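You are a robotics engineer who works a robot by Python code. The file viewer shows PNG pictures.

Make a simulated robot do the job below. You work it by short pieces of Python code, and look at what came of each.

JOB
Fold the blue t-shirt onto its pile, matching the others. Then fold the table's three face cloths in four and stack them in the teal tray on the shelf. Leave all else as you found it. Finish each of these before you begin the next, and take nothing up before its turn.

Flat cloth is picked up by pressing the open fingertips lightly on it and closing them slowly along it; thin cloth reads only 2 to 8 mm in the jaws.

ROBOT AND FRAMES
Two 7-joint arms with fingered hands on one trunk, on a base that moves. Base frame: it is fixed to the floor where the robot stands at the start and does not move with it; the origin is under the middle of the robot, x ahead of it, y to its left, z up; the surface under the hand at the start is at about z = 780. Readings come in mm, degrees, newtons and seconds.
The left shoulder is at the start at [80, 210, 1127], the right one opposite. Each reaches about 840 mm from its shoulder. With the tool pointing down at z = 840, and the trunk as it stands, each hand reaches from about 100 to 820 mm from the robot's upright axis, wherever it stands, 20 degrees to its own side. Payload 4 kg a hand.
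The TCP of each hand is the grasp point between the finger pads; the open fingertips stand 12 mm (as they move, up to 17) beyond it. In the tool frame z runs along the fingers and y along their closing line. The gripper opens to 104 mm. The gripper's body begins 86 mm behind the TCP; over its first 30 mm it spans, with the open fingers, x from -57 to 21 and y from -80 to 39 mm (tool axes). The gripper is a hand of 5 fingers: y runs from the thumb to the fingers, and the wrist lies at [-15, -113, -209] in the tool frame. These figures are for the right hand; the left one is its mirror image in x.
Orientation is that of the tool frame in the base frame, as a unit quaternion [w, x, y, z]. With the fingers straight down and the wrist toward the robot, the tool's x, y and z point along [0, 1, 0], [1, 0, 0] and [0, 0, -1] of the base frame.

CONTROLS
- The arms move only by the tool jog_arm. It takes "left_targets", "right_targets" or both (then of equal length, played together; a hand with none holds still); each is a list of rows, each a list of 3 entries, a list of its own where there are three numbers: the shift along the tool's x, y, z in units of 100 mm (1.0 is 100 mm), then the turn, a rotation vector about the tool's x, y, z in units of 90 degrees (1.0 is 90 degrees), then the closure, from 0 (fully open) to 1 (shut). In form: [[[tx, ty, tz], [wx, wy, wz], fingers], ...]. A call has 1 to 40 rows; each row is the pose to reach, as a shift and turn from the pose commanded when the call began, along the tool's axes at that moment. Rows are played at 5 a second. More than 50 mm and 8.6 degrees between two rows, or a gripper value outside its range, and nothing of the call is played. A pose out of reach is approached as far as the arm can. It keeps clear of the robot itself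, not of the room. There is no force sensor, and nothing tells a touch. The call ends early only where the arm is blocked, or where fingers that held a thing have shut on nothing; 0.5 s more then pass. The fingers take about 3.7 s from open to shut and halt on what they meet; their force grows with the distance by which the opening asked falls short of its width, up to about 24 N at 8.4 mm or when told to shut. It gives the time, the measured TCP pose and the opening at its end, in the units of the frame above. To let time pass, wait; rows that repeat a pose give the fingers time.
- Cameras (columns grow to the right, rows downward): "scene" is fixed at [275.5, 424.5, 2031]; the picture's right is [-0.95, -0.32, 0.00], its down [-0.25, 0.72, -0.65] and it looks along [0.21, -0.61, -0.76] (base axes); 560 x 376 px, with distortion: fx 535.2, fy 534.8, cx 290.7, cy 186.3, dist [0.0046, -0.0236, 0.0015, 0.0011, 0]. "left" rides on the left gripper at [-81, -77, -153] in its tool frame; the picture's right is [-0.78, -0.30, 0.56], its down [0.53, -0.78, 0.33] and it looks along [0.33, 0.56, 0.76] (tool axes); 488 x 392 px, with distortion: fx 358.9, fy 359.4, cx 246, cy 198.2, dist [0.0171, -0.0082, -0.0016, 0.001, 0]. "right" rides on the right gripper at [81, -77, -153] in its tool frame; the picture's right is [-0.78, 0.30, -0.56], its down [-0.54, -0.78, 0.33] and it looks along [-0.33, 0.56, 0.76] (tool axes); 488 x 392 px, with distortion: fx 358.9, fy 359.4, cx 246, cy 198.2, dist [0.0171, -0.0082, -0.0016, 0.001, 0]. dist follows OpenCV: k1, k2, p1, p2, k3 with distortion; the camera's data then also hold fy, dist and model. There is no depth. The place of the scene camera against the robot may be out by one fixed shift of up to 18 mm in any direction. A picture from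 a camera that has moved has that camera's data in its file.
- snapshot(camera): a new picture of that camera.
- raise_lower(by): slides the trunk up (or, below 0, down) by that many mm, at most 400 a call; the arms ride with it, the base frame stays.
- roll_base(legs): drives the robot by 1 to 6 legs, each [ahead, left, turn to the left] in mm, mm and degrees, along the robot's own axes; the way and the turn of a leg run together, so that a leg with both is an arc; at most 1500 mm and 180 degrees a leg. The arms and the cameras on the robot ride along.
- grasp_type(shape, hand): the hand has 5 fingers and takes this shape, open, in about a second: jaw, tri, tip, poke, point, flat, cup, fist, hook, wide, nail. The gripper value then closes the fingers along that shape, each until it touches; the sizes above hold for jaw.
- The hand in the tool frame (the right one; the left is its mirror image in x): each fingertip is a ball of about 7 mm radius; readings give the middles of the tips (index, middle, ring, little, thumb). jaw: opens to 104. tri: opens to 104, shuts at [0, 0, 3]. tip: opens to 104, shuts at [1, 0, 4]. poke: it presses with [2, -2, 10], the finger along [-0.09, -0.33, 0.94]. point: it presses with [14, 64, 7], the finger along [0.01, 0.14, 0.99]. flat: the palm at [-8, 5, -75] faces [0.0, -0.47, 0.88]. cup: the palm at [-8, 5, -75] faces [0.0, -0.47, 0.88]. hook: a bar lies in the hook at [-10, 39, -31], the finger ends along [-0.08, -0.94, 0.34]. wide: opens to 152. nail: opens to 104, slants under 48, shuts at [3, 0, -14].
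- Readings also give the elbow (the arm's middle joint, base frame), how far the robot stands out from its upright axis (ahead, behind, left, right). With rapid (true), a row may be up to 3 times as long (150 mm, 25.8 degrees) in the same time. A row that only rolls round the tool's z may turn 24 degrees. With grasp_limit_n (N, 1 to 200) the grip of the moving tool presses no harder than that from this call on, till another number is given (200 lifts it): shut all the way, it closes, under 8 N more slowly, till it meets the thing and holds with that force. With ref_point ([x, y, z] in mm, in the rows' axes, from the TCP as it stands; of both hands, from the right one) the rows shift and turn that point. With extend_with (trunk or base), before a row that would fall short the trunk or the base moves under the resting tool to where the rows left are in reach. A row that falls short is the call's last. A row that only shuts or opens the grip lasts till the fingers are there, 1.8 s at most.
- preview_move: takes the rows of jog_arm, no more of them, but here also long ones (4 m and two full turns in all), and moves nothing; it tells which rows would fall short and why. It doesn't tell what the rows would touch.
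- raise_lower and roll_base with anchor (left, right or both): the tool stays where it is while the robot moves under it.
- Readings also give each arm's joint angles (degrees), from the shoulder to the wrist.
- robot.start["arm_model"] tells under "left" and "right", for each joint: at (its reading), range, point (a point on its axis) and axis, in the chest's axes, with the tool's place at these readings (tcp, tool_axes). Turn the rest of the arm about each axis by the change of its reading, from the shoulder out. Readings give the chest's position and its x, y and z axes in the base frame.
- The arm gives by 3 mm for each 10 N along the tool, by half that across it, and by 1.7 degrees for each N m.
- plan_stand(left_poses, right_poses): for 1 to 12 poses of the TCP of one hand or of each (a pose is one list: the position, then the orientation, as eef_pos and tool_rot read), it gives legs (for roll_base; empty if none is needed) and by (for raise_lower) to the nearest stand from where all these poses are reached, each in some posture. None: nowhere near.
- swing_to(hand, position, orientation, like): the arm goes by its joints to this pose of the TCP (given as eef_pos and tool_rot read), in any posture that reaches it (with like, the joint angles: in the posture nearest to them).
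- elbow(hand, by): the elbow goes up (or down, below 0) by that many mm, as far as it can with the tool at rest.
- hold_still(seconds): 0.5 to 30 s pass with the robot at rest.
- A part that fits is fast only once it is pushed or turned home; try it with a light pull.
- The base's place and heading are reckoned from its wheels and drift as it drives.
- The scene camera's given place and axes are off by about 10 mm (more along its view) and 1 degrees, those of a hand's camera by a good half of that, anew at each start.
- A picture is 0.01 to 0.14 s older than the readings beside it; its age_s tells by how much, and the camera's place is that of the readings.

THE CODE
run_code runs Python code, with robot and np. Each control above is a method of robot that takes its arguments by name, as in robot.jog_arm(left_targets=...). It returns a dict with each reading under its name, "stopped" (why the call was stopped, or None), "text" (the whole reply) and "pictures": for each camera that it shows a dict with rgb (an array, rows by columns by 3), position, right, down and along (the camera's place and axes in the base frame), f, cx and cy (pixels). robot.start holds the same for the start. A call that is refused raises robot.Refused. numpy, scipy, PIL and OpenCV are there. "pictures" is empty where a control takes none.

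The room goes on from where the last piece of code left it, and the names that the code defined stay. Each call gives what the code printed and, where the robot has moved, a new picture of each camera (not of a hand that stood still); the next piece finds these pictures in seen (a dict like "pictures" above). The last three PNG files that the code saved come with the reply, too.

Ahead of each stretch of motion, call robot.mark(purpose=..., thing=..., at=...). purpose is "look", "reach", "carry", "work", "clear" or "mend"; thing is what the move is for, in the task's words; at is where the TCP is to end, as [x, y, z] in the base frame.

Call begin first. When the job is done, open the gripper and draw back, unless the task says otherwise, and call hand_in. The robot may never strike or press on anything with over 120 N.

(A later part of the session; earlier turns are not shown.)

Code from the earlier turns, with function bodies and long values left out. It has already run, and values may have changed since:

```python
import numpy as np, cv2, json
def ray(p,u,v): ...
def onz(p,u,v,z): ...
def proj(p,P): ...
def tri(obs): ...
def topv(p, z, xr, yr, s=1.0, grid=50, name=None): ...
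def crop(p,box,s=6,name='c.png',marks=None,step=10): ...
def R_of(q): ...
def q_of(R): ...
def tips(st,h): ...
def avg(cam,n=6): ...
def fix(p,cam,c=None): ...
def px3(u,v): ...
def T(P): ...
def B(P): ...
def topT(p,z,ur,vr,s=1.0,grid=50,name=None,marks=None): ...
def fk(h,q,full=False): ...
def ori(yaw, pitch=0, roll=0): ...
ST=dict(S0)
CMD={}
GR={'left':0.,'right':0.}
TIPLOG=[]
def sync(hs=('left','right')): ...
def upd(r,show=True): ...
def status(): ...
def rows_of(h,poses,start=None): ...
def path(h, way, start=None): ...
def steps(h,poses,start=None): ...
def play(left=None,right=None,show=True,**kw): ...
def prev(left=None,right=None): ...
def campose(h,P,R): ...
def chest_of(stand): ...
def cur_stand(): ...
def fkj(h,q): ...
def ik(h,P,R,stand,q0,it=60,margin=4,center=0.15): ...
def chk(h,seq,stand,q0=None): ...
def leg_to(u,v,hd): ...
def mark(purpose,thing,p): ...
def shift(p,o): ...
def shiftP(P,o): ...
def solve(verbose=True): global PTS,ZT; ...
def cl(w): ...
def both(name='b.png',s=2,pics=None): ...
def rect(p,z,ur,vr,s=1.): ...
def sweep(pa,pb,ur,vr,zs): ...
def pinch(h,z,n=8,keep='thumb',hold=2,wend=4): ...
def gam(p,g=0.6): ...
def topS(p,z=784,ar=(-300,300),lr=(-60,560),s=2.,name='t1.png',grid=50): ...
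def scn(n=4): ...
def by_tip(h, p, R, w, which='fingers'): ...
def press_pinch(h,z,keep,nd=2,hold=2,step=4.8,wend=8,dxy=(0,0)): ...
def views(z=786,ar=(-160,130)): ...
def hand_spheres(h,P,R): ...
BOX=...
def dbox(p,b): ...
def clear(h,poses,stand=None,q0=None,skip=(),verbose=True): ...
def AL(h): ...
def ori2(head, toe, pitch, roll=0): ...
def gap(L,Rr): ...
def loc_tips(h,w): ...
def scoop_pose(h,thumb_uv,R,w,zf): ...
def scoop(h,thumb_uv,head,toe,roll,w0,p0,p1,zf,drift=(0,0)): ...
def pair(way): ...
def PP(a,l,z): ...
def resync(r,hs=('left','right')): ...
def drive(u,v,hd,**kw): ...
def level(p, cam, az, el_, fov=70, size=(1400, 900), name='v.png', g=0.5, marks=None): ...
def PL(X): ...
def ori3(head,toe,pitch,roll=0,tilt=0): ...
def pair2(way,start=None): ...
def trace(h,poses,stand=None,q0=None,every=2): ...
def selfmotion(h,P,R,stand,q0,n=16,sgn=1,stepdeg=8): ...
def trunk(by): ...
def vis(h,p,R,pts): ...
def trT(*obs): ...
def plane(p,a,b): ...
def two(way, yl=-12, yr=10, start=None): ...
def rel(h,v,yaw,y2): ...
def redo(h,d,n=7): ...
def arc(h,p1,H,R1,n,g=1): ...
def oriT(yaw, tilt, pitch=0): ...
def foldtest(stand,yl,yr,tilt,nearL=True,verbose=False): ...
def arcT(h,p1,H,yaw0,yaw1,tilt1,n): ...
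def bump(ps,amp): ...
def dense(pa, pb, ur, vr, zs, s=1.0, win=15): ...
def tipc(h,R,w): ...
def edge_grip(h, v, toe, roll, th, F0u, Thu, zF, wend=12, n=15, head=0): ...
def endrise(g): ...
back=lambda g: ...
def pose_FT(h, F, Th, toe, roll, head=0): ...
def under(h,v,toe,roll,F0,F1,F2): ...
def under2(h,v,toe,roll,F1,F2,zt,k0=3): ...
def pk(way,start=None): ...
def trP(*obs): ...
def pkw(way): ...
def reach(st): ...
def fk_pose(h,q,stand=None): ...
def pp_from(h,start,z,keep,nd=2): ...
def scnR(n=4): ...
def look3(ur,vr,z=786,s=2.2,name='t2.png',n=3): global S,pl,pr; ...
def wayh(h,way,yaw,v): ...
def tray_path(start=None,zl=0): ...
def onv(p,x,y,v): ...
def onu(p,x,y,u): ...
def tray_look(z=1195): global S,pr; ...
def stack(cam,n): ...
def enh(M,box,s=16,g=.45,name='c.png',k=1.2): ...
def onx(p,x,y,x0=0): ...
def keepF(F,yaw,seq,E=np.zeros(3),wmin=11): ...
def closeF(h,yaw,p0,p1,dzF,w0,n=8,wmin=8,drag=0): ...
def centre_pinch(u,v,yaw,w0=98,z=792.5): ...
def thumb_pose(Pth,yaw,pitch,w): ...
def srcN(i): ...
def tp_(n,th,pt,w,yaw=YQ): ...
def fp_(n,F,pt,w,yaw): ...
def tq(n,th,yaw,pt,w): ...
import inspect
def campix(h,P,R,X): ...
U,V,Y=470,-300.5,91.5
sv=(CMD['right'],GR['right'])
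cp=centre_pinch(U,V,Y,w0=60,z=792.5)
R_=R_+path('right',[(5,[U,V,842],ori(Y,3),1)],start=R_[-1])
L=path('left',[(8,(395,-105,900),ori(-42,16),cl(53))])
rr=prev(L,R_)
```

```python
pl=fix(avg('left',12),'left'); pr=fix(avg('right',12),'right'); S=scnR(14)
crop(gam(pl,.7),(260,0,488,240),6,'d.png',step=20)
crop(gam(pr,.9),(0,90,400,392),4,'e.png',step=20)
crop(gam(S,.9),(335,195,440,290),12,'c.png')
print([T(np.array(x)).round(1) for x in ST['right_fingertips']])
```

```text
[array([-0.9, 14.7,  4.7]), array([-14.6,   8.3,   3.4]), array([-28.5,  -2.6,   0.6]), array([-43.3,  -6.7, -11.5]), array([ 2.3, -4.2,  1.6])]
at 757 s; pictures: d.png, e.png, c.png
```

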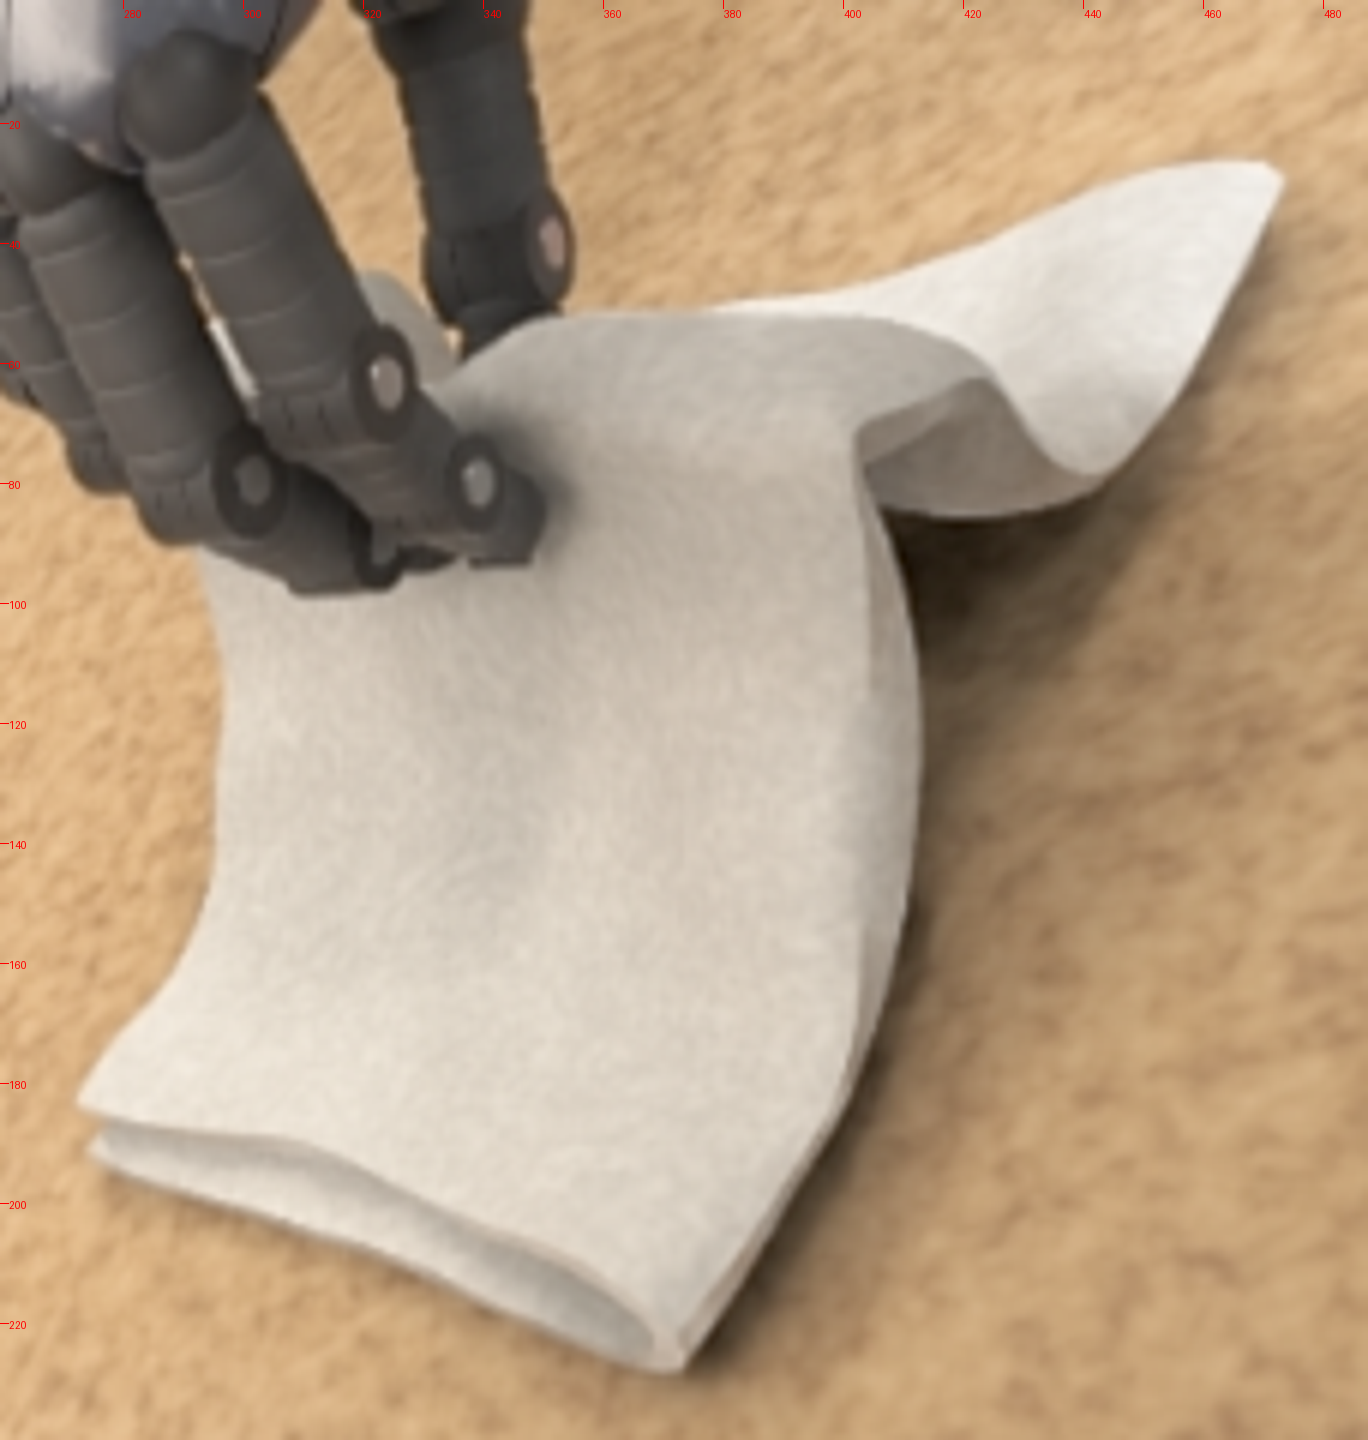

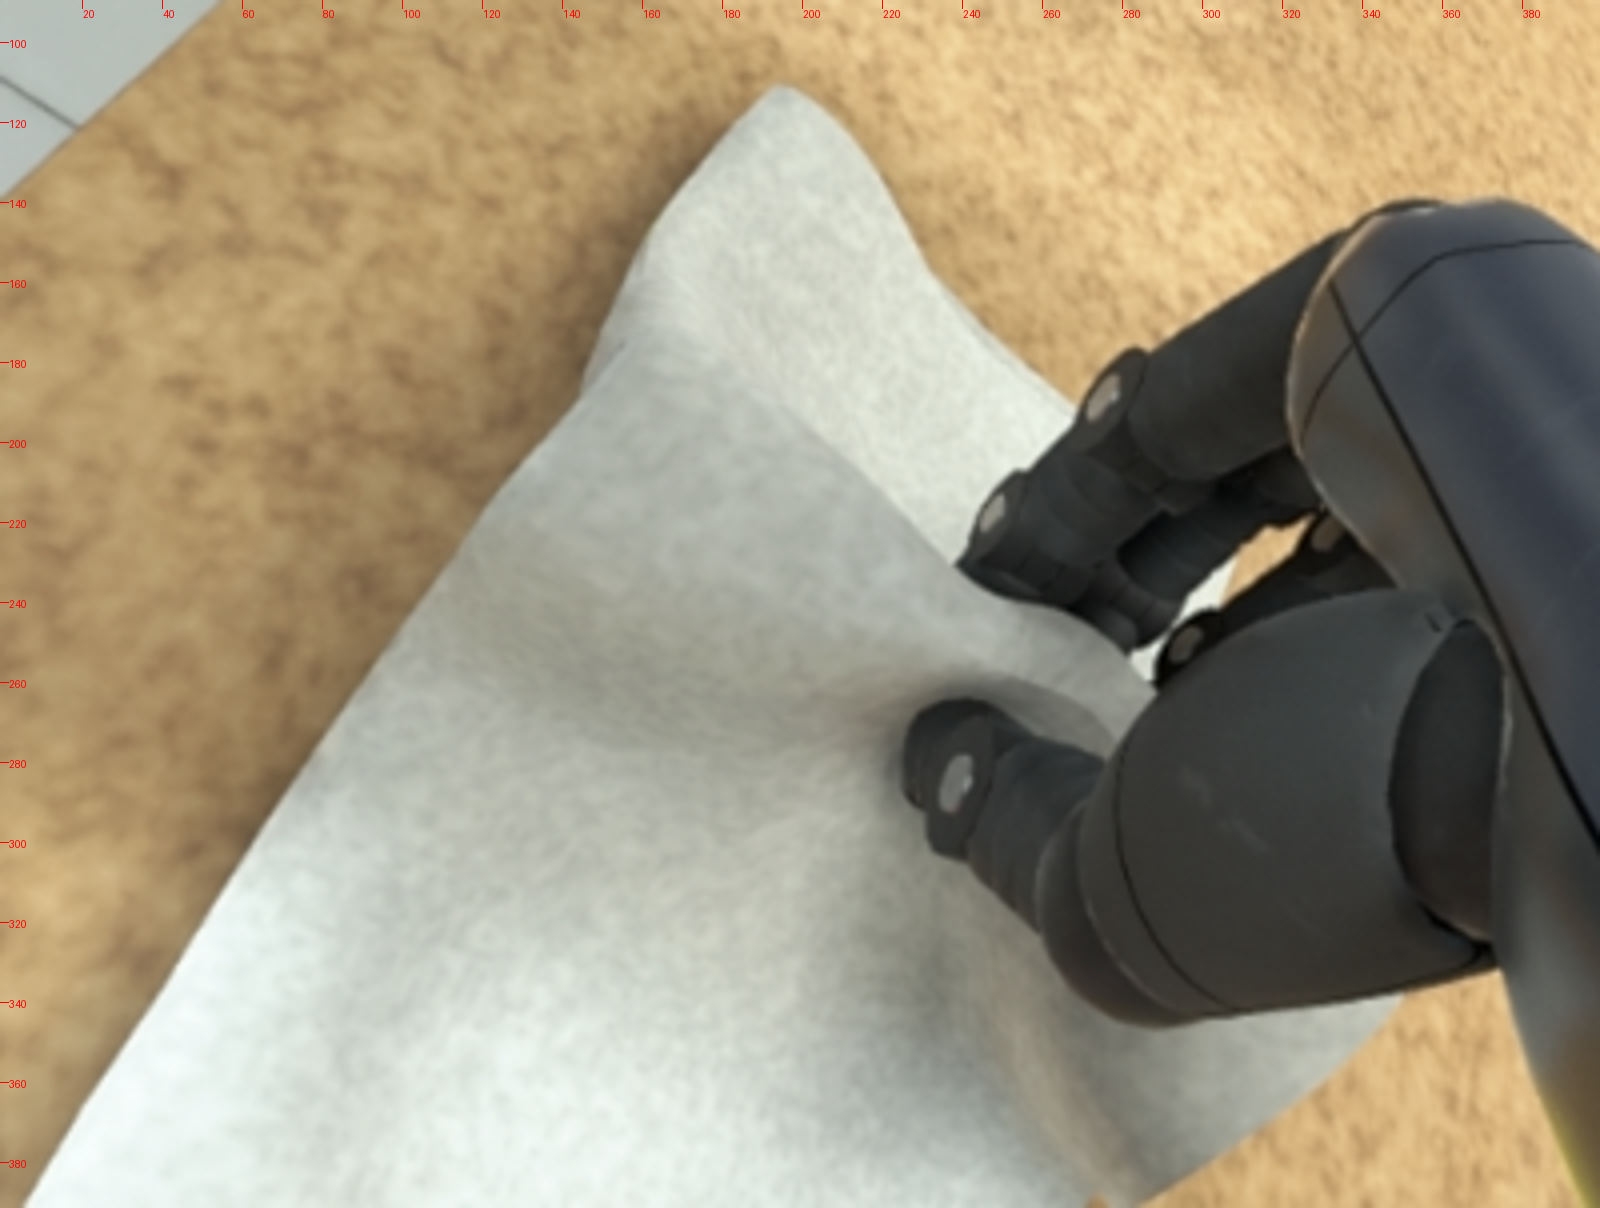

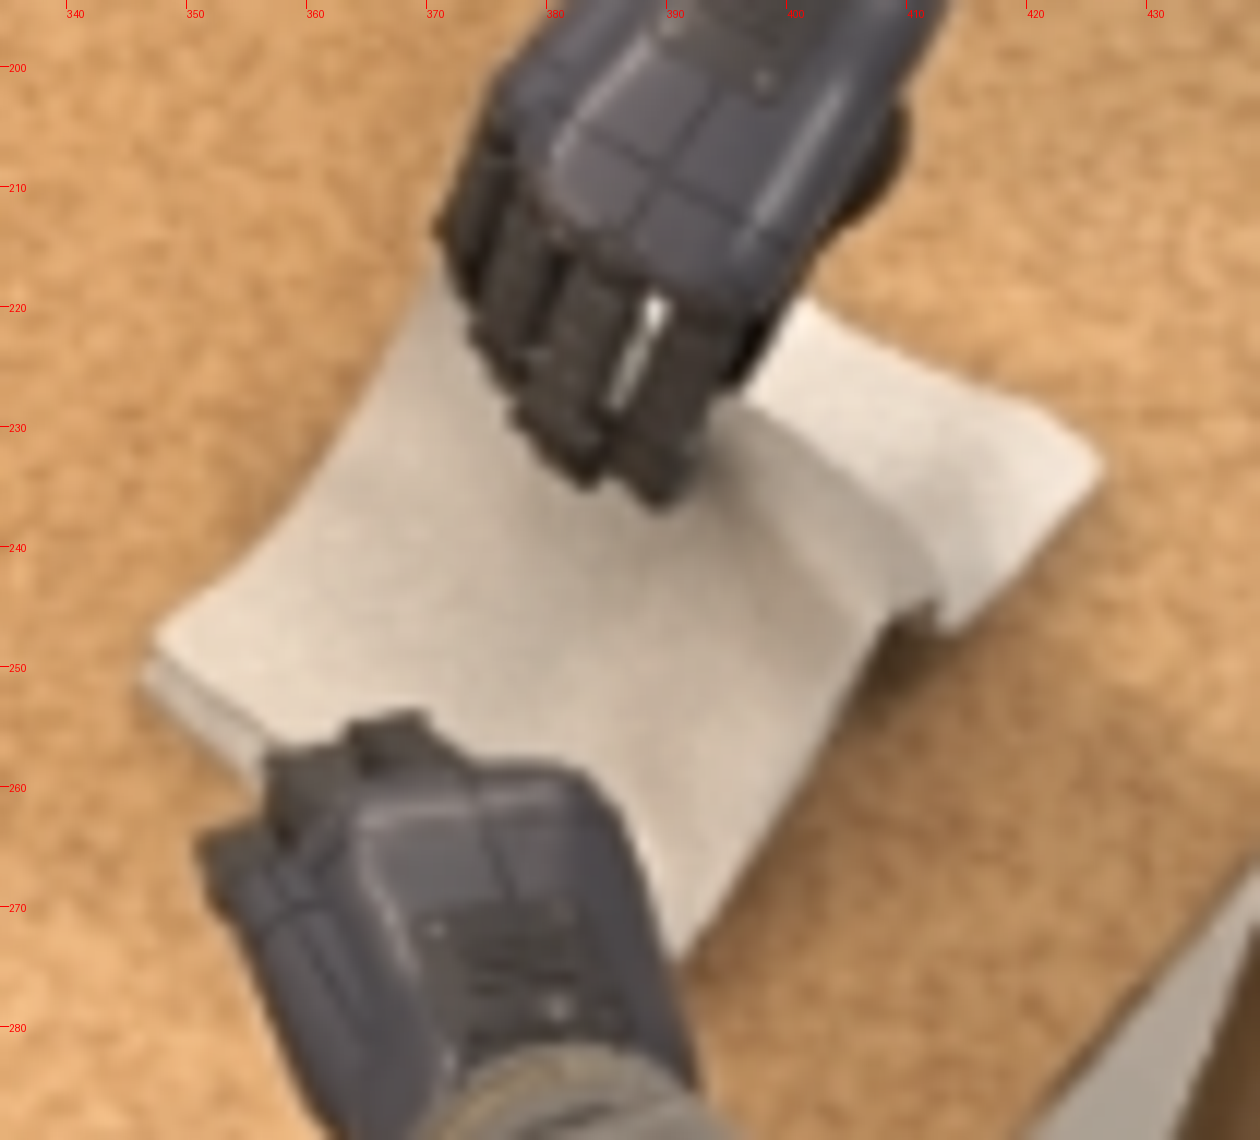

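```python
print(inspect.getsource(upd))
print(ST['right_fingertips'])
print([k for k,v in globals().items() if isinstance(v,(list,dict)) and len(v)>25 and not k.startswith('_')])
print('kink L',trT((pl,402,72),(S,408.5,246),(pr,156,175)))
print('near-left corner',trT((pl,373,227),(pr,194,111)))
print('near-right corner',trT((pl,472,29),(S,426,233)))
print('belly R',trT((pl,441,78),(S,413.5,247)))
print('kink R',trT((pl,423,62),(S,412,244.5)))
print('far-left top',trT((pl,273,183),(S,347.3,248)),'low',trT((pl,275,191),(S,346.3,251)))
print('tuck top',[onu(pl,352,52,u) for u in (455,465,475)],[onv(pl,322,45,v) for v in (-300,-310,-320)])
```

```text
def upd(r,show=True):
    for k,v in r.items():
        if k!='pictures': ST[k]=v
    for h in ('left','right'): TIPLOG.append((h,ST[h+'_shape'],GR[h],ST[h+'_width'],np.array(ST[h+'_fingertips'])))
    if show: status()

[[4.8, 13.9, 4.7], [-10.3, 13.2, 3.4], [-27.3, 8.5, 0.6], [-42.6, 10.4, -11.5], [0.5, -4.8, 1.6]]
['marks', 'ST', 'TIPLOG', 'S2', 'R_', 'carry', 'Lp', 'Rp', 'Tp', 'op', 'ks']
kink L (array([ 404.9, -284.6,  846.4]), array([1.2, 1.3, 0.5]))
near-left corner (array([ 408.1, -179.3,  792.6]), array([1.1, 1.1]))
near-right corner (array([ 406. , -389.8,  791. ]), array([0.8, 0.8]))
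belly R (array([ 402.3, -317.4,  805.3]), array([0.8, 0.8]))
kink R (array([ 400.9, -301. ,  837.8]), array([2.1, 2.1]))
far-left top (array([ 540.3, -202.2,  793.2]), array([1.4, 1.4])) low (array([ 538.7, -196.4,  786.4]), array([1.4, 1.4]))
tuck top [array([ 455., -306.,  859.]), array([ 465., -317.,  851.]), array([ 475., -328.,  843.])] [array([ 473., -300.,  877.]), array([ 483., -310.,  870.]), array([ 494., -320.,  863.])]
at 757 s; pictures: none, as the robot has not moved
```

```python
last=None
for i,(h,sh,g,w,tp) in enumerate(TIPLOG):
    if h=='right':
        key=(round(g,2),round(w,1))
        if key!=last: print(i//2,key, (tp[[0,1,4],1].round(1) if g>0.95 else ''),end=' | ')
        last=key
```

```text
0 (0.0, 103.6)  | 1 (np.float64(0.5), 52.4)  | 2 (np.float64(0.62), 40.6)  | 3 (np.float64(0.62), 40.8)  | 4 (np.float64(1.0), 0.0) [9.3 4.4 2.1] | 5 (np.float64(0.46), 55.4)  | 6 (0.85, 14.7)  | 7 (1.0, 8.7) [11.6 11.1 -2.4] | 8 (np.float64(1.0), 7.2) [11.8 10.3 -2.4] | 9 (np.float64(1.0), 7.0) [11.8 10.3 -2.3] | 11 (np.float64(0.66), 35.1)  | 12 (np.float64(0.43), 58.8)  | 14 (np.float64(0.48), 54.1)  | 15 (np.float64(1.0), 8.5) [12.8 10.5  0.7] | 16 (np.float64(1.0), 6.5) [13.  10.1  0.5] | 17 (np.float64(1.0), 6.3) [13.  10.1  0.5] | 19 (np.float64(1.0), 5.4) [13.   8.9  0.5] | 20 (np.float64(1.0), 3.1) [12.   8.9  2.6] | 21 (np.float64(0.5), 49.9)  | 22 (np.float64(0.54), 47.1)  | 23 (np.float64(1.0), 9.9) [14.  13.3 -1.4] | 24 (np.float64(1.0), 9.2) [14.  13.3 -1.4] | 25 (np.float64(1.0), 5.8) [14.6 12.1 -2.3] | 26 (np.float64(1.0), 4.3) [13.6 11.6 -1. ] | 27 (np.float64(0.52), 47.9)  | 28 (np.float64(0.5), 51.0)  | 29 (np.float64(0.59), 42.3)  | 30 (1.0, 8.2) [14.1 11.1 -5.1] | 31 (np.float64(1.0), 4.8) [12.7 10.8 -4.6] | 33 (np.float64(1.0), 5.0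) [12.7 12.2 -5.5] | 36 (np.float64(1.0), 4.2) [13.2 10.  -4.8] | 37 (np.float64(1.0), 2.9) [11.4  8.7 -7.6] | 38 (np.float64(1.0), 2.2) [13.5 10.7 -5.2] | 39 (np.float64(1.0), 1.6) [13.5  8.6 -5.2] | 40 (np.float64(1.0), 0.9) [11.5  8.6 -6.2] | 41 (np.float64(1.0), 0.4) [11.5  8.6 -6.9] | 43 (np.float64(0.43), 58.3)  | 47 (np.float64(0.44), 57.4)  | 48 (np.float64(0.46), 55.9)  | 49 (np.float64(1.0), 7.0) [12.2 10.7 -3.9] | 50 (np.float64(1.0), 0.0) [ 8.2  8.1 -1.4] | 54 (np.float64(0.46), 54.4)  | 55 (np.float64(0.52), 49.9)  | 56 (1.0, 5.2) [10.8  8.2 -0.8] | 57 (1, 5.1) [11.1  8.2 -0.8] | 59 (np.float64(0.48), 52.6)  | 60 (np.float64(0.46), 54.8)  | 61 (np.float64(0.48), 53.7)  | 62 (1.0, 4.6) [10.6  9.1 -2.7] | 63 (1, 3.6) [10.8  9.1 -2.7] | 64 (1, 3.3) [11.3  9.1 -2.7] | 66 (np.float64(0.57), 43.0)  | 68 (np.float64(0.27), 77.8)  | 69 (0.61, 39.3)  | 70 (0.31, 71.0)  | 71 (0.59, 47.9)  | 72 (0.61, 41.4)  | 73 (1.0, 2.9) [ -0.6   2.4 -22. ] | 74 (np.float64(1.0), 0.0) [  6.2   7.3 -13.5] | 79 (np.float64(0.58), 42.6)  | 80 (np.float64(0.52), 48.4)  | 82 (np.float64(1.0), 10.7) [12.4 13.3 -3.6] | 83 (np.float64(1.0), 5.1) [13.4 10.8 -2.9] | 85 (np.float64(1.0), 5.0) [13.4 10.8 -2.1] | 86 (np.float64(0.6), 41.5)  | 87 (np.float64(0.39), 63.8)  | 88 (np.float64(1.0), 12.3) [16.1 15.8 -6.1] | 89 (np.float64(1.0), 10.0) [15.2 14.  -5.9] | 90 (np.float64(1.0), 8.2) [12.6 16.  -4. ] | 91 (np.float64(1.0), 6.9) [10.8 16.  -5.4] | 92 (np.float64(1.0), 3.8) [10.1 13.3 -7.2] | 93 (np.float64(0.58), 43.0)  | 94 (np.float64(0.67), 34.6)  | 95 (1.0, 1.9) [ 7.5  8.4 -9.3] | 96 (np.float64(1.0), 0.0) [ 7.3  6.4 -9.7] | 98 (np.float64(0.64), 36.0)  | 99 (1.0, 7.9) [14.7 13.2 -4.7] | 100 (np.float64(1.0), 5.0) [13.1 11.7 -5.2] | 101 (np.float64(1.0), 3.1) [13.3  8.7 -5.5] | 102 (np.float64(0.66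), 33.8)  | 103 (np.float64(0.66), 34.0)  | 104 (1.0, 7.6) [13.2 11.2 -2.3] | 105 (np.float64(1.0), 6.1) [12.9 11.1 -2.3] | 108 (np.float64(0.06), 96.8)  | 109 (1.0, 16.3) [16.2 18.  -9. ] | 110 (np.float64(0.37), 67.6)  | 111 (0.81, 19.1)  | 112 (np.float64(1.0), 6.6) [12.1 10.3 -6.3] | 113 (np.float64(0.41), 63.0)  | 114 (np.float64(1.0), 11.1) [15.2 13.9 -5.5] | 115 (np.float64(1.0), 10.2) [14.1 13.9 -5.7] | 116 (np.float64(1.0), 8.5) [13.2 13.9 -5.7] | 117 (np.float64(0.43), 57.0)  | 118 (np.float64(0.67), 34.9)  | 119 (np.float64(1.0), 11.2) [13.3 15.5 -1.9] | 120 (np.float64(1.0), 9.2) [13.4 14.  -2.4] | 122 (np.float64(1.0), 9.0) [13.4 14.  -2.4] | 123 (np.float64(1.0), 7.8) [12.9 13.1 -2.6] | 124 (np.float64(0.46), 55.0)  | 125 (1.0, 10.7) [14.6 14.4 -5.5] | 126 (np.float64(1.0), 7.2) [14.8 12.  -5.6] | 127 (np.float64(0.44), 58.2)  | 128 (1.0, 12.2) [13.1 15.  -5.7] | 129 (np.float64(1.0), 10.0) [13.8 13.8 -5.7] | 130 (np.float64(1.0), 6.8) [12.9 15.4 -5.8] | 131 (np.float64(1.0), 6.6) [12.9 15.4 -5.8] | 132 (np.float64(0.33), 70.3)  | 133 (np.float64(0.62), 40.9)  | 134 (np.float64(1.0), 7.2) [13.7  8.9 -3.2] | 135 (np.float64(1.0), 0.0) [ 6.3 10.3  0.7] | 138 (np.float64(0.43), 59.2)  | 139 (np.float64(0.56), 46.4)  | 140 (np.float64(0.62), 40.4)  | 141 (np.float64(0.6), 41.1)  | 142 (np.float64(1.0), 5.8) [ 9.1  9.7 -2.3] | 143 (np.float64(1.0), 4.0) [ 6.9  8.3 -1.1] | 145 (np.float64(1.0), 3.4) [ 6.9 10.6 -1.1] | 148 (np.float64(1.0), 1.3) [ 7.3 10.4 -0.4] | 149 (np.float64(1.0), 0.9) [ 6.4 10.4 -0.4] | 150 (np.float64(0.54), 46.9)  | 151 (np.float64(1.0), 8.1) [13.5 12.2 -3.3] | 152 (np.float64(0.4), 63.3)  | 153 (1.0, 16.6) [15.8 15.6 -6.7] | 154 (np.float64(1.0), 15.8) [15.8 16.6 -5.7] | 155 (np.float64(1.0), 13.3) [14.5 17.3 -6.4] | 156 (np.float64(1.0),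 12.6) [13.7 17.5 -6.1] | 157 (np.float64(0.2), 84.6)  | 158 (np.float64(0.43), 52.8)  | 159 (np.float64(0.62), 40.0)  | 160 (np.float64(1.0), 5.0) [13.1  8.8 -3.4] | 161 (np.float64(1.0), 4.5) [13.1  8.8 -3.4] | 162 (np.float64(1.0), 4.0) [11.8  8.8 -1.8] | 163 (np.float64(1.0), 3.6) [11.1  8.8 -2.2] | 164 (np.float64(1.0), 3.4) [ 9.9  8.8 -2.2] | 165 (np.float64(0.6), 42.8)  | 167 (np.float64(0.64), 38.2)  | 171 (np.float64(0.98), 0.0) [ 2.8  0.4 -3. ] | 172 (np.float64(0.66), 36.4)  | 173 (1.0, 0.0) [ 6.6  3.6 -2.8] | 174 (np.float64(0.6), 40.9)  | 175 (np.float64(1.0), 6.9) [12.3 10.5 -2.3] | 176 (np.float64(1.0), 2.5) [13.   8.  -1.1] | 179 (np.float64(1.0), 2.9) [12.   5.9 -2.2] | 180 (np.float64(1.0), 2.5) [12.   8.1 -2.2] | 181 (np.float64(1.0), 2.2) [12.   8.  -2.2] | 182 (np.float64(0.62), 39.1)  | 183 (np.float64(0.62), 39.4)  | 185 (np.float64(1.0), 7.3) [10.1  8.8 -4.1] | 186 (np.float64(1.0), 1.6) [10.4  5.8 -3.6] | 188 (np.float64(1.0), 1.3) [10.4  5.8 -3.6] | 189 (np.float64(0.56), 43.8)  | 190 (np.float64(1.0), 6.1) [12.1  9.3 -1.5] | 191 (np.float64(1.0), 5.0) [12.2  9.3 -1.4] | 192 (np.float64(1.0), 1.3) [12.4  6.3 -1.8] | 197 (np.float64(0.48), 52.8)  | 198 (np.float64(0.43), 60.3)  | 199 (np.float64(1.0), 8.8) [13.9 13.2 -4.8] |
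at 757 s; pictures: none, as the robot has not moved
```

```python
mark('work','white face cloth',[472,-306,922])
p=path('right',[(5,[470,-301,882],ori(91,5),1),(4,[472,-306,922],ori(86,8),1)])
clear('right',p); print(gap([(CMD['left'][0],CMD['left'][1],0)],p))
rr=prev(right=p)
if 'every row' in rr['text']:
    play(right=p)
    pl=fix(avg('left',8),'left'); pr=fix(avg('right',8),'right'); S=scnR(10)
    crop(gam(pl,.7),(260,0,488,200),6,'d.png',step=20)
    crop(gam(pr,.9),(0,90,400,392),4,'e.png',step=20)
    crop(gam(S,.9),(345,180,450,280),11,'c.png')
```

```text
right ik err 0.0 {} q [ 37.  63. -76.  98.  88. -67. -33.]
(83, 4, 2, 2)
every row is in reach
right fingertips at the last pose, as now bent (base frame): [[321.0, -448.0, 920.0], [335.0, -456.0, 920.0], [347.0, -468.0, 922.0], [361.0, -475.0, 935.0], [316.0, -467.0, 921.0]]
t 759.6 stopped None base [  49. -307.] -0.4 chest z 1164.0
  left [ 394.8 -103.7  898.6] err [-0.2  1.3 -1.4] 0.6 w 52.8 tip z [896.9 897.1 901.2 913.4 878.9] elbow [  69.  194. 1195.]
  right [ 471.7 -306.   923. ] err [-0.3  0.   1. ] 0.3 w 8.2 tip z [913.9 914.4 916.5 928.4 914.2] elbow [ 333. -704. 1049.]
at 760 s; pictures: scene, right, d.png, e.png, c.png
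```

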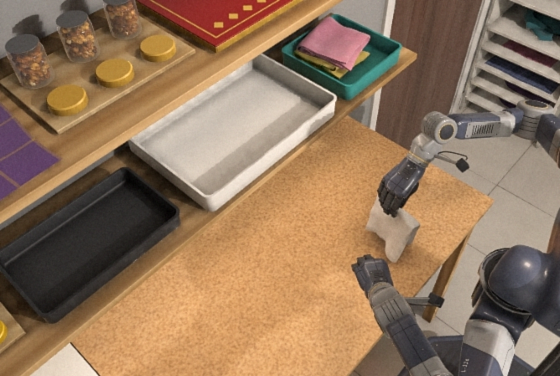

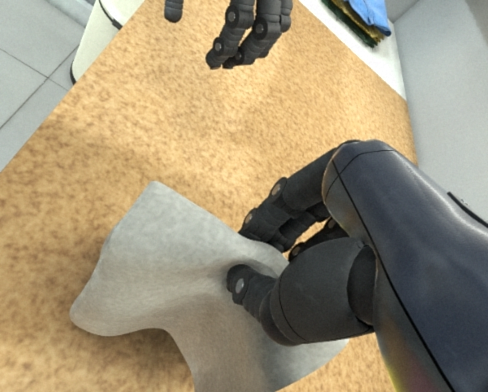

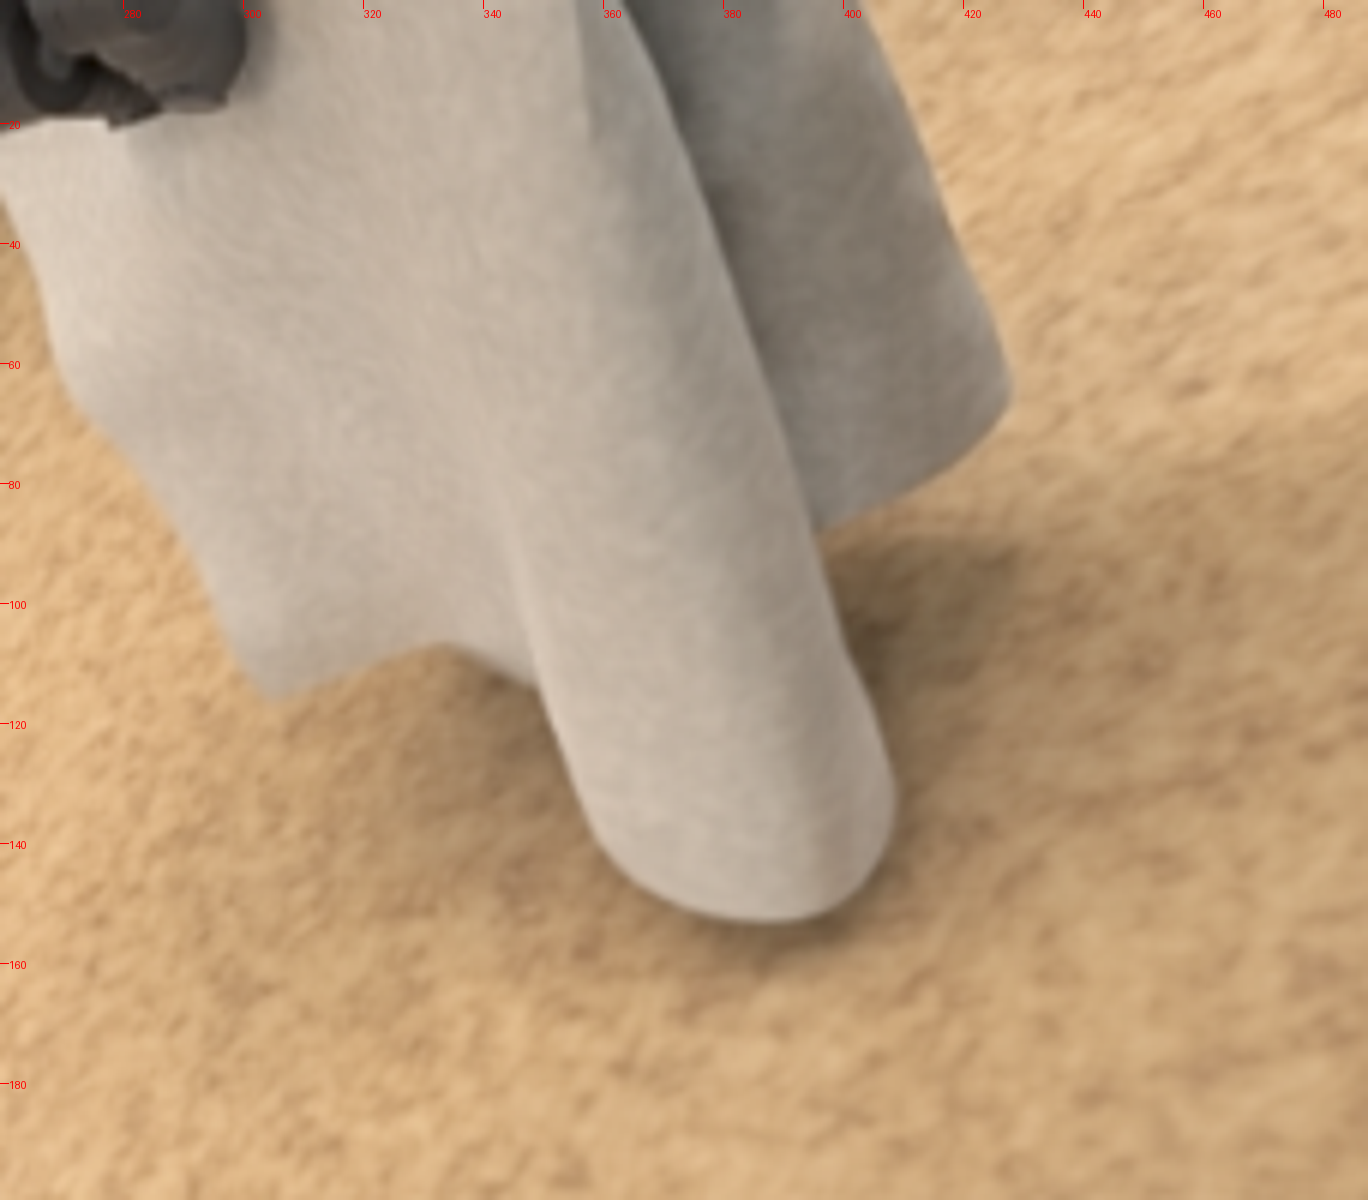

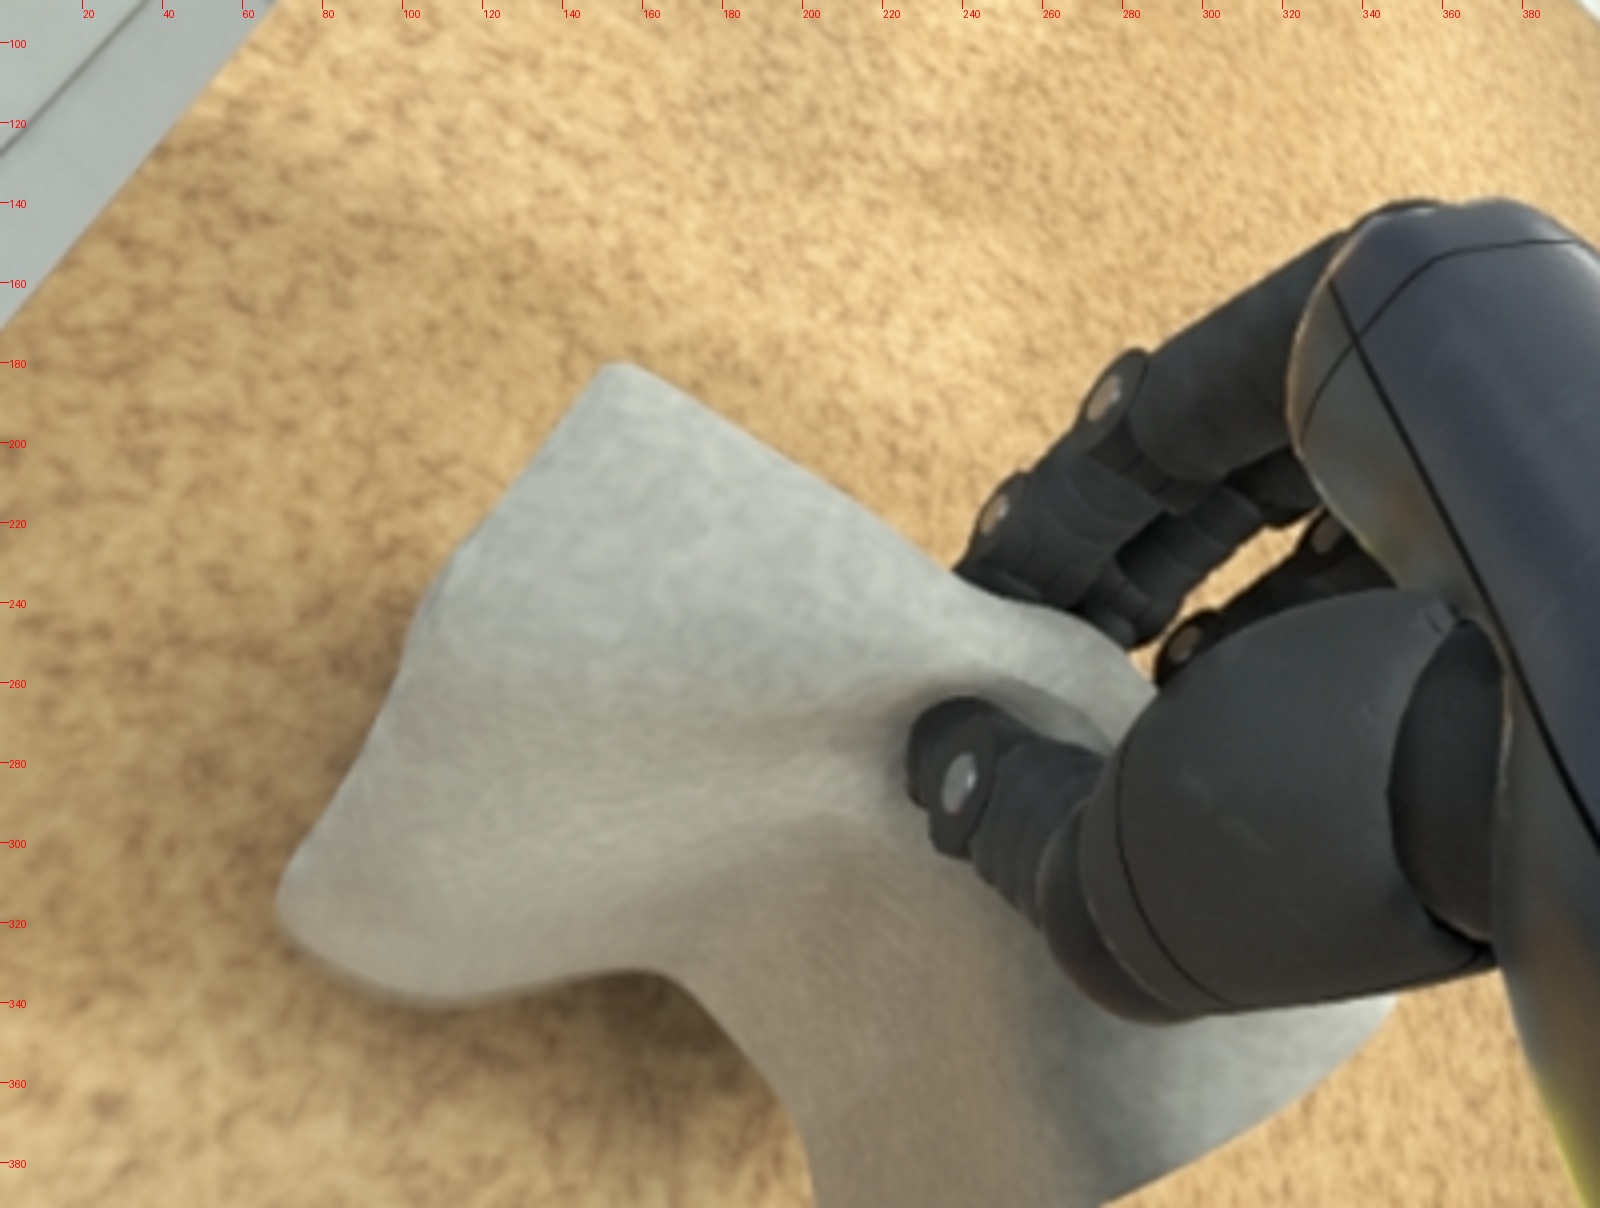

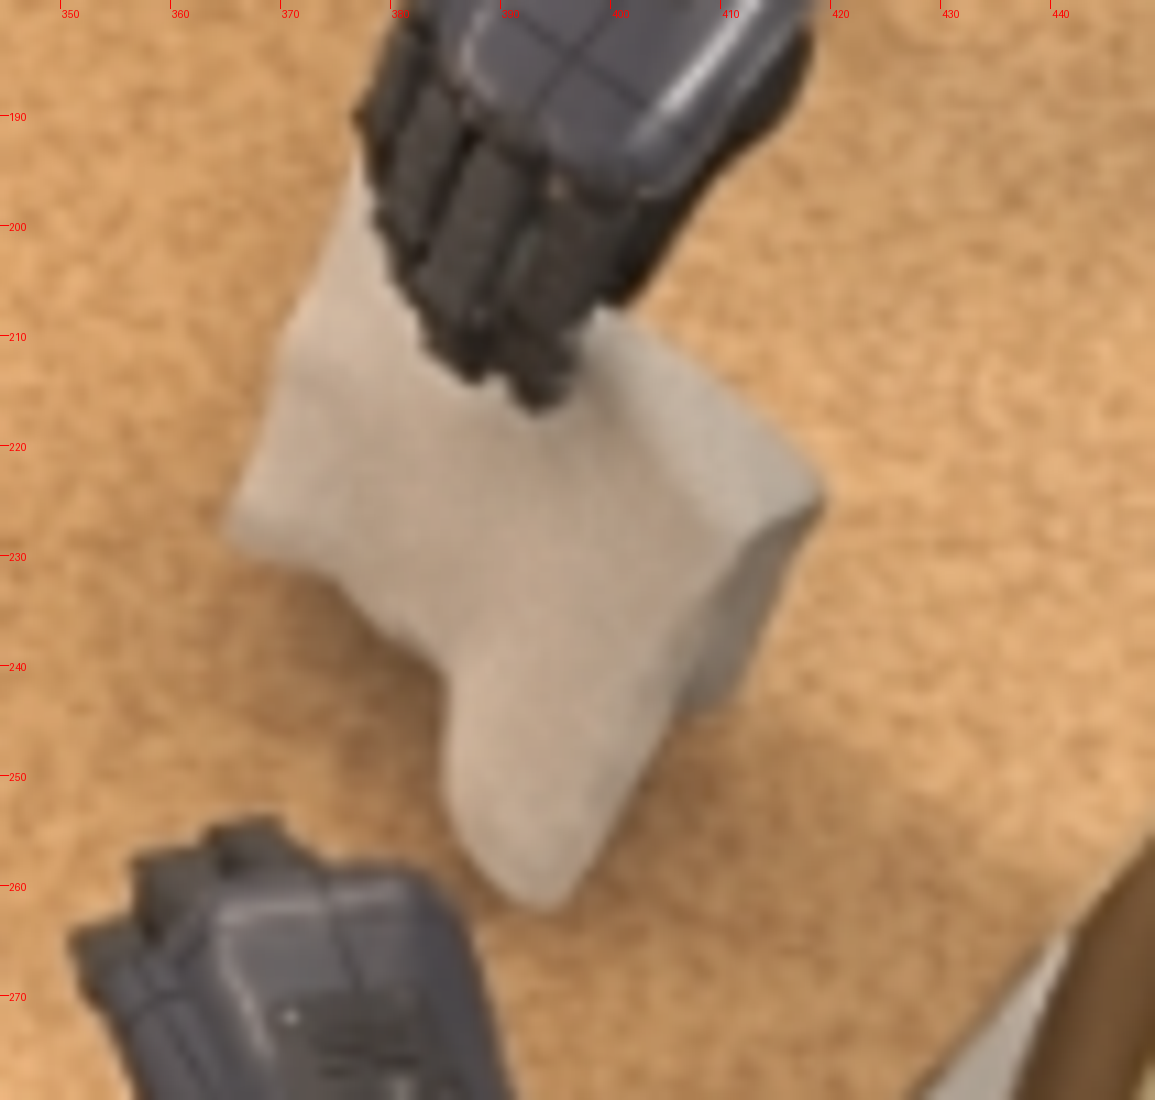

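```python
print('finger-side near corner',trT((pl,402,147),(S,395.5,261.5)))
print('finger-side near lobe',trT((pl,380,153),(S,391,261)))
print('thumb-side near corner',trT((pl,428,66),(pr,69,315),(S,409,244)))
print('finger-side far corner',trT((pl,305,116),(S,365,228)))
print('finger-side mid',trT((pl,333,106),(S,375,232.5)))
print('ridge near end',trT((S,419.5,224),(pr,153,180)), trT((S,411,229),(pr,153,180)), trT((S,419.5,224),(pr,110,235)))
crop(gam(S,.6),(280,5,400,95),12,'c.png')
topT(gam(S,.6),1222,(650,900),(-560,-300),s=4,name='t2.png')
```

```text
finger-side near corner (array([ 416. , -255.8,  791.3]), array([1.3, 1.3]))
finger-side near lobe (array([ 422.4, -239.5,  805.6]), array([0.6, 0.6]))
thumb-side near corner (array([ 416.7, -324.4,  806.6]), array([6.3, 1.5, 7.2]))
finger-side far corner (array([ 541.5, -286.5,  800.5]), array([3.2, 3.2]))
finger-side mid (array([ 511.3, -297.4,  797.7]), array([5.9, 5.9]))
ridge near end (array([ 402.1, -297. ,  938. ]), array([4.8, 4.8])) (array([ 409.9, -282.1,  920. ]), array([0.4, 0.4])) (array([ 404.2, -315.8,  911.7]), array([0.1, 0.1]))
at 760 s; pictures: c.png, t2.png
```

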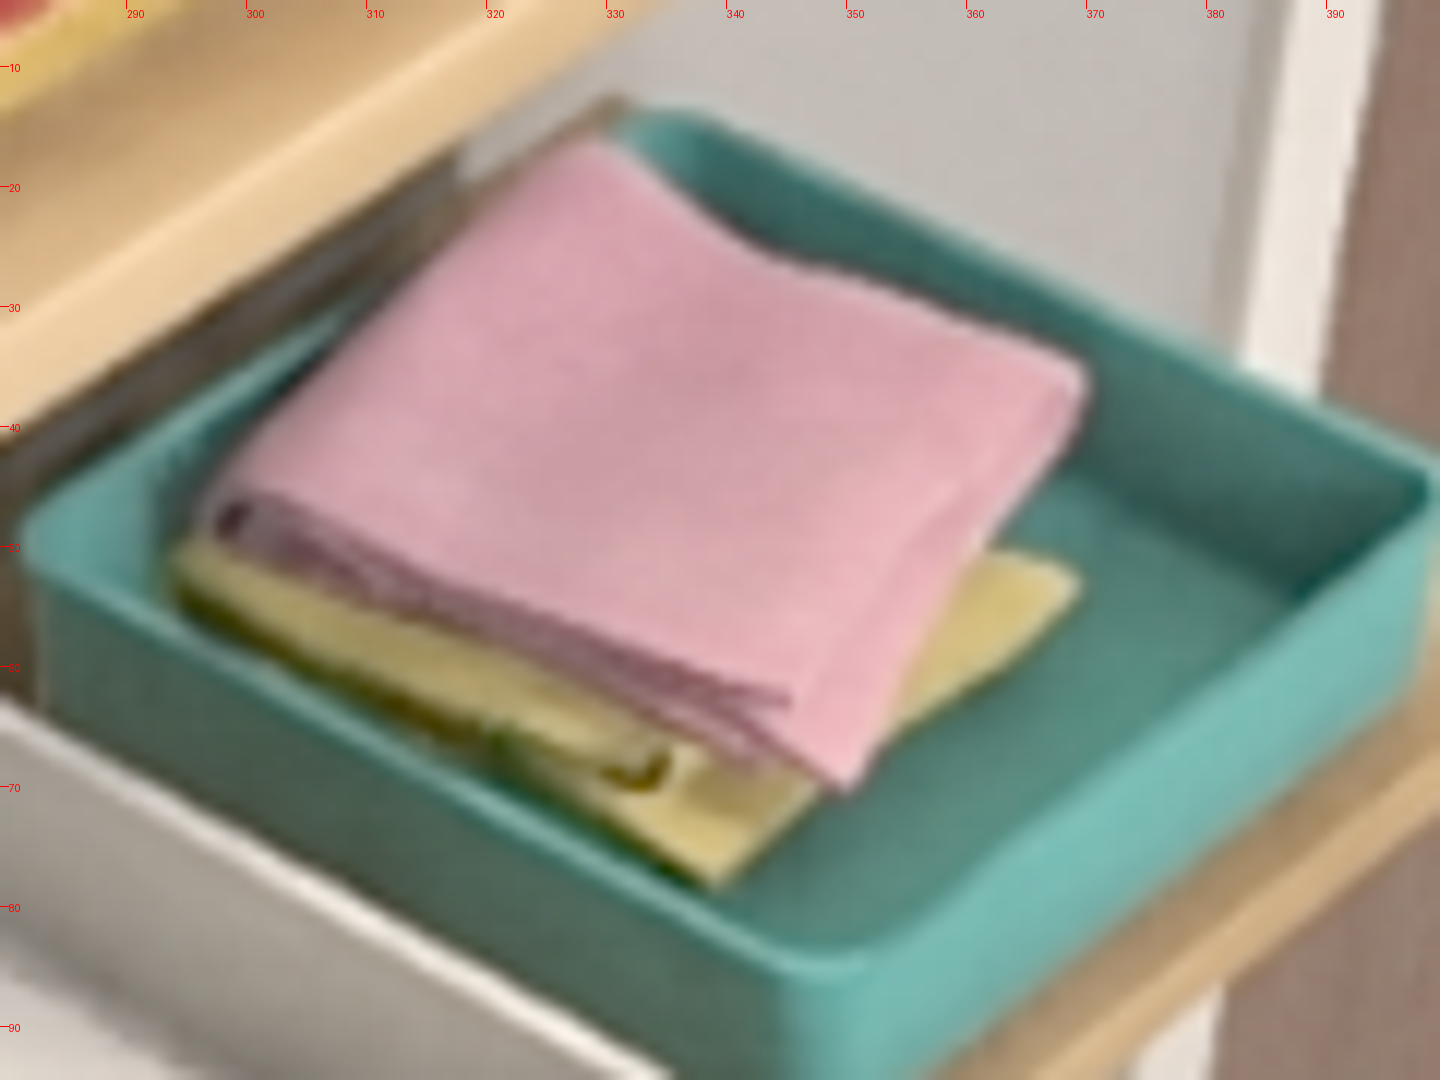

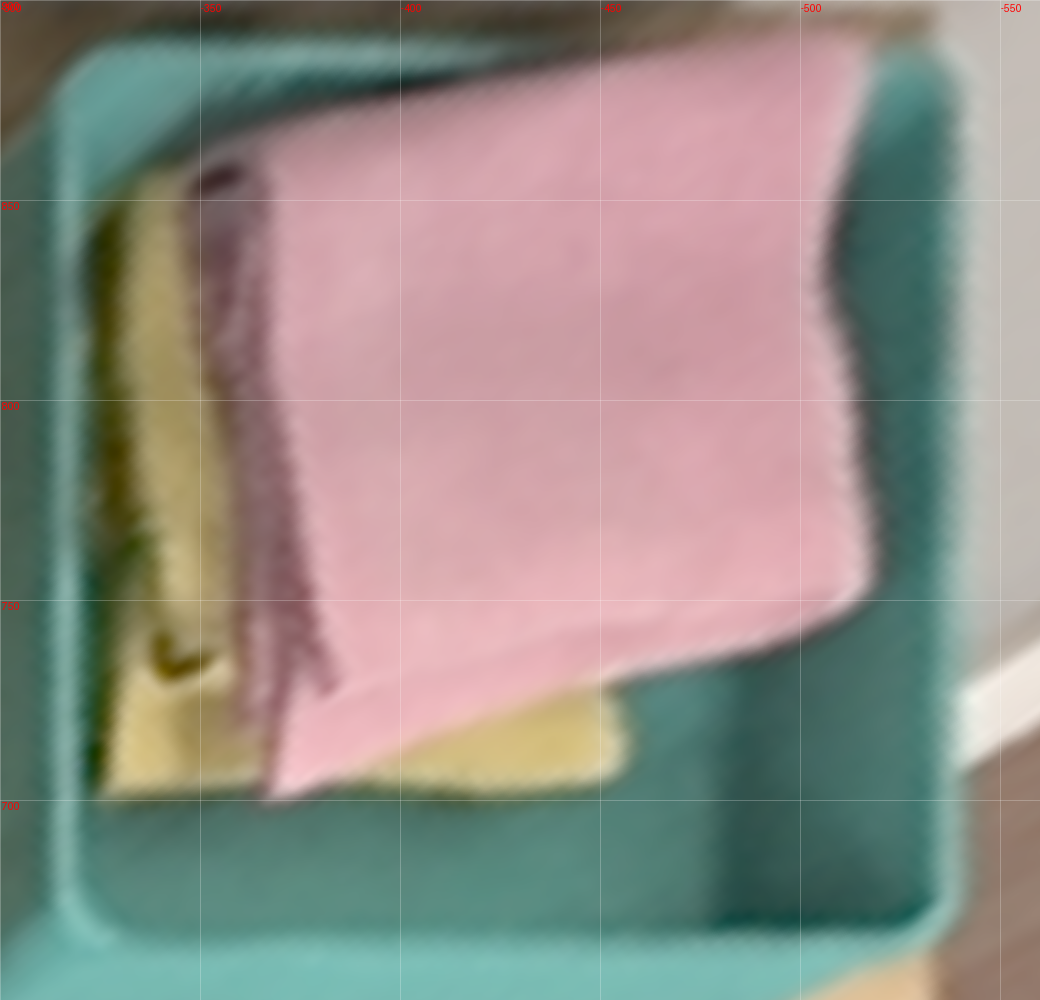

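```python
WV=-430
carry=path('right',[(5,[482,-345,1020],ori(58,12),1),(5,[485,-390,1160],ori(28,19),1),(5,[503,-418,1295],ori(7,27),1),(4,[565,WV,1350],ori(-1,33),1),
   (4,[645,WV,1336],ori(-1,34),1),(4,[712,WV,1319],ori(-1,33),1),(4,[765,WV,1301],ori(-1,31),1),(3,[803,WV,1281],ori(-1,29),1),(3,[830,WV,1259],ori(-1,27),1)])
print(steps('right',carry),len(carry),gap([(CMD['left'][0],CMD['left'][1],0)],carry))
clear('right',carry)
for k in (19,23,27,31,34): clear('right',carry[:k][-2:],q0=clear('right',carry[:k-2],verbose=False))
rr=prev(right=carry)
print(BOX)
```

```text
(np.float64(30.9), np.float64(6.2)) 37 (97, 0, 2, 2)
right ik err 0.3 {'upper': (19, 33, 9), 'wall': (58, 36, 0)} q [ -0.  99. -27.  34.  16. -67.  17.]
right ik err 0.2 {'upper': (52, 1, 2)} q [  31.  114.  -42.   93.   53. -101.   50.]
right ik err 0.1 {'upper': (25, 1, 4)} q [ 24. 106. -44.  83.  40. -93.  42.]
right ik err 0.0 {'upper': (28, 0, 6)} q [ 16. 100. -42.  70.  31. -85.  33.]
right ik err 0.0 {'upper': (36, 0, 8)} q [  9.  98. -36.  56.  24. -79.  26.]
right ik err 0.0 {'upper': (19, 1, 9)} q [  3.  98. -32.  44.  20. -72.  21.]
every row is in reach
right fingertips at the last pose, as now bent (base frame): [[617.0, -717.0, 1262.0], [610.0, -731.0, 1262.0], [598.0, -743.0, 1262.0], [588.0, -755.0, 1274.0], [598.0, -714.0, 1256.0]]
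{'shelf': ([640, -600, 1148], [960, 900, 1182]), 'upper': ([636, -600, 1478], [960, 900, 1510]), 'wall': ([937, -2000, 0], [1200, 2000, 2500]), 'sidewall': ([-2000, 897, 0], [2000, 1200, 2500]), 'table': ([318, -622, 740], [937, 897, 780]), 'tray_near': ([663, -545, 1175], [671, -313, 1221])}
at 761 s; pictures: scene
```

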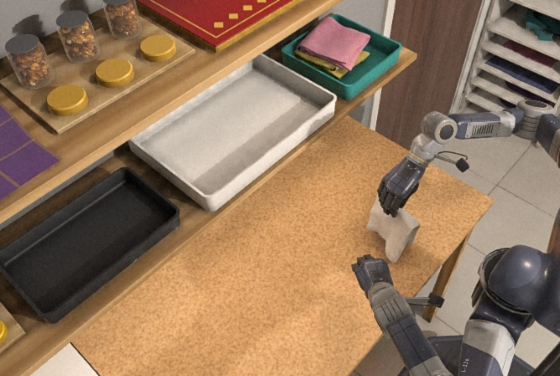

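```python
mark('carry','white face cloth',[830,WV,1259])
play(right=carry[:27])
tray_look(1222)
crop(gam(S,.7),(300,0,420,95),10,'c.png')
```

```text
t 767.0 stopped None base [  49. -307.] -0.4 chest z 1163.3
  left [ 394.7 -103.5  898.6] err [-0.3  1.5 -1.4] 0.6 w 52.8 tip z [896.9 897.1 901.2 913.4 878.9] elbow [  68.  194. 1195.]
  right [ 711.9 -429.8 1319.3] err [-0.1  0.2  0.3] 0.2 w 7.6 tip z [1315.9 1317.3 1316.3 1326.9 1309.7] elbow [ 403. -624. 1216.]
at 767 s; pictures: scene, right, t2.png, d.png, c.png
```

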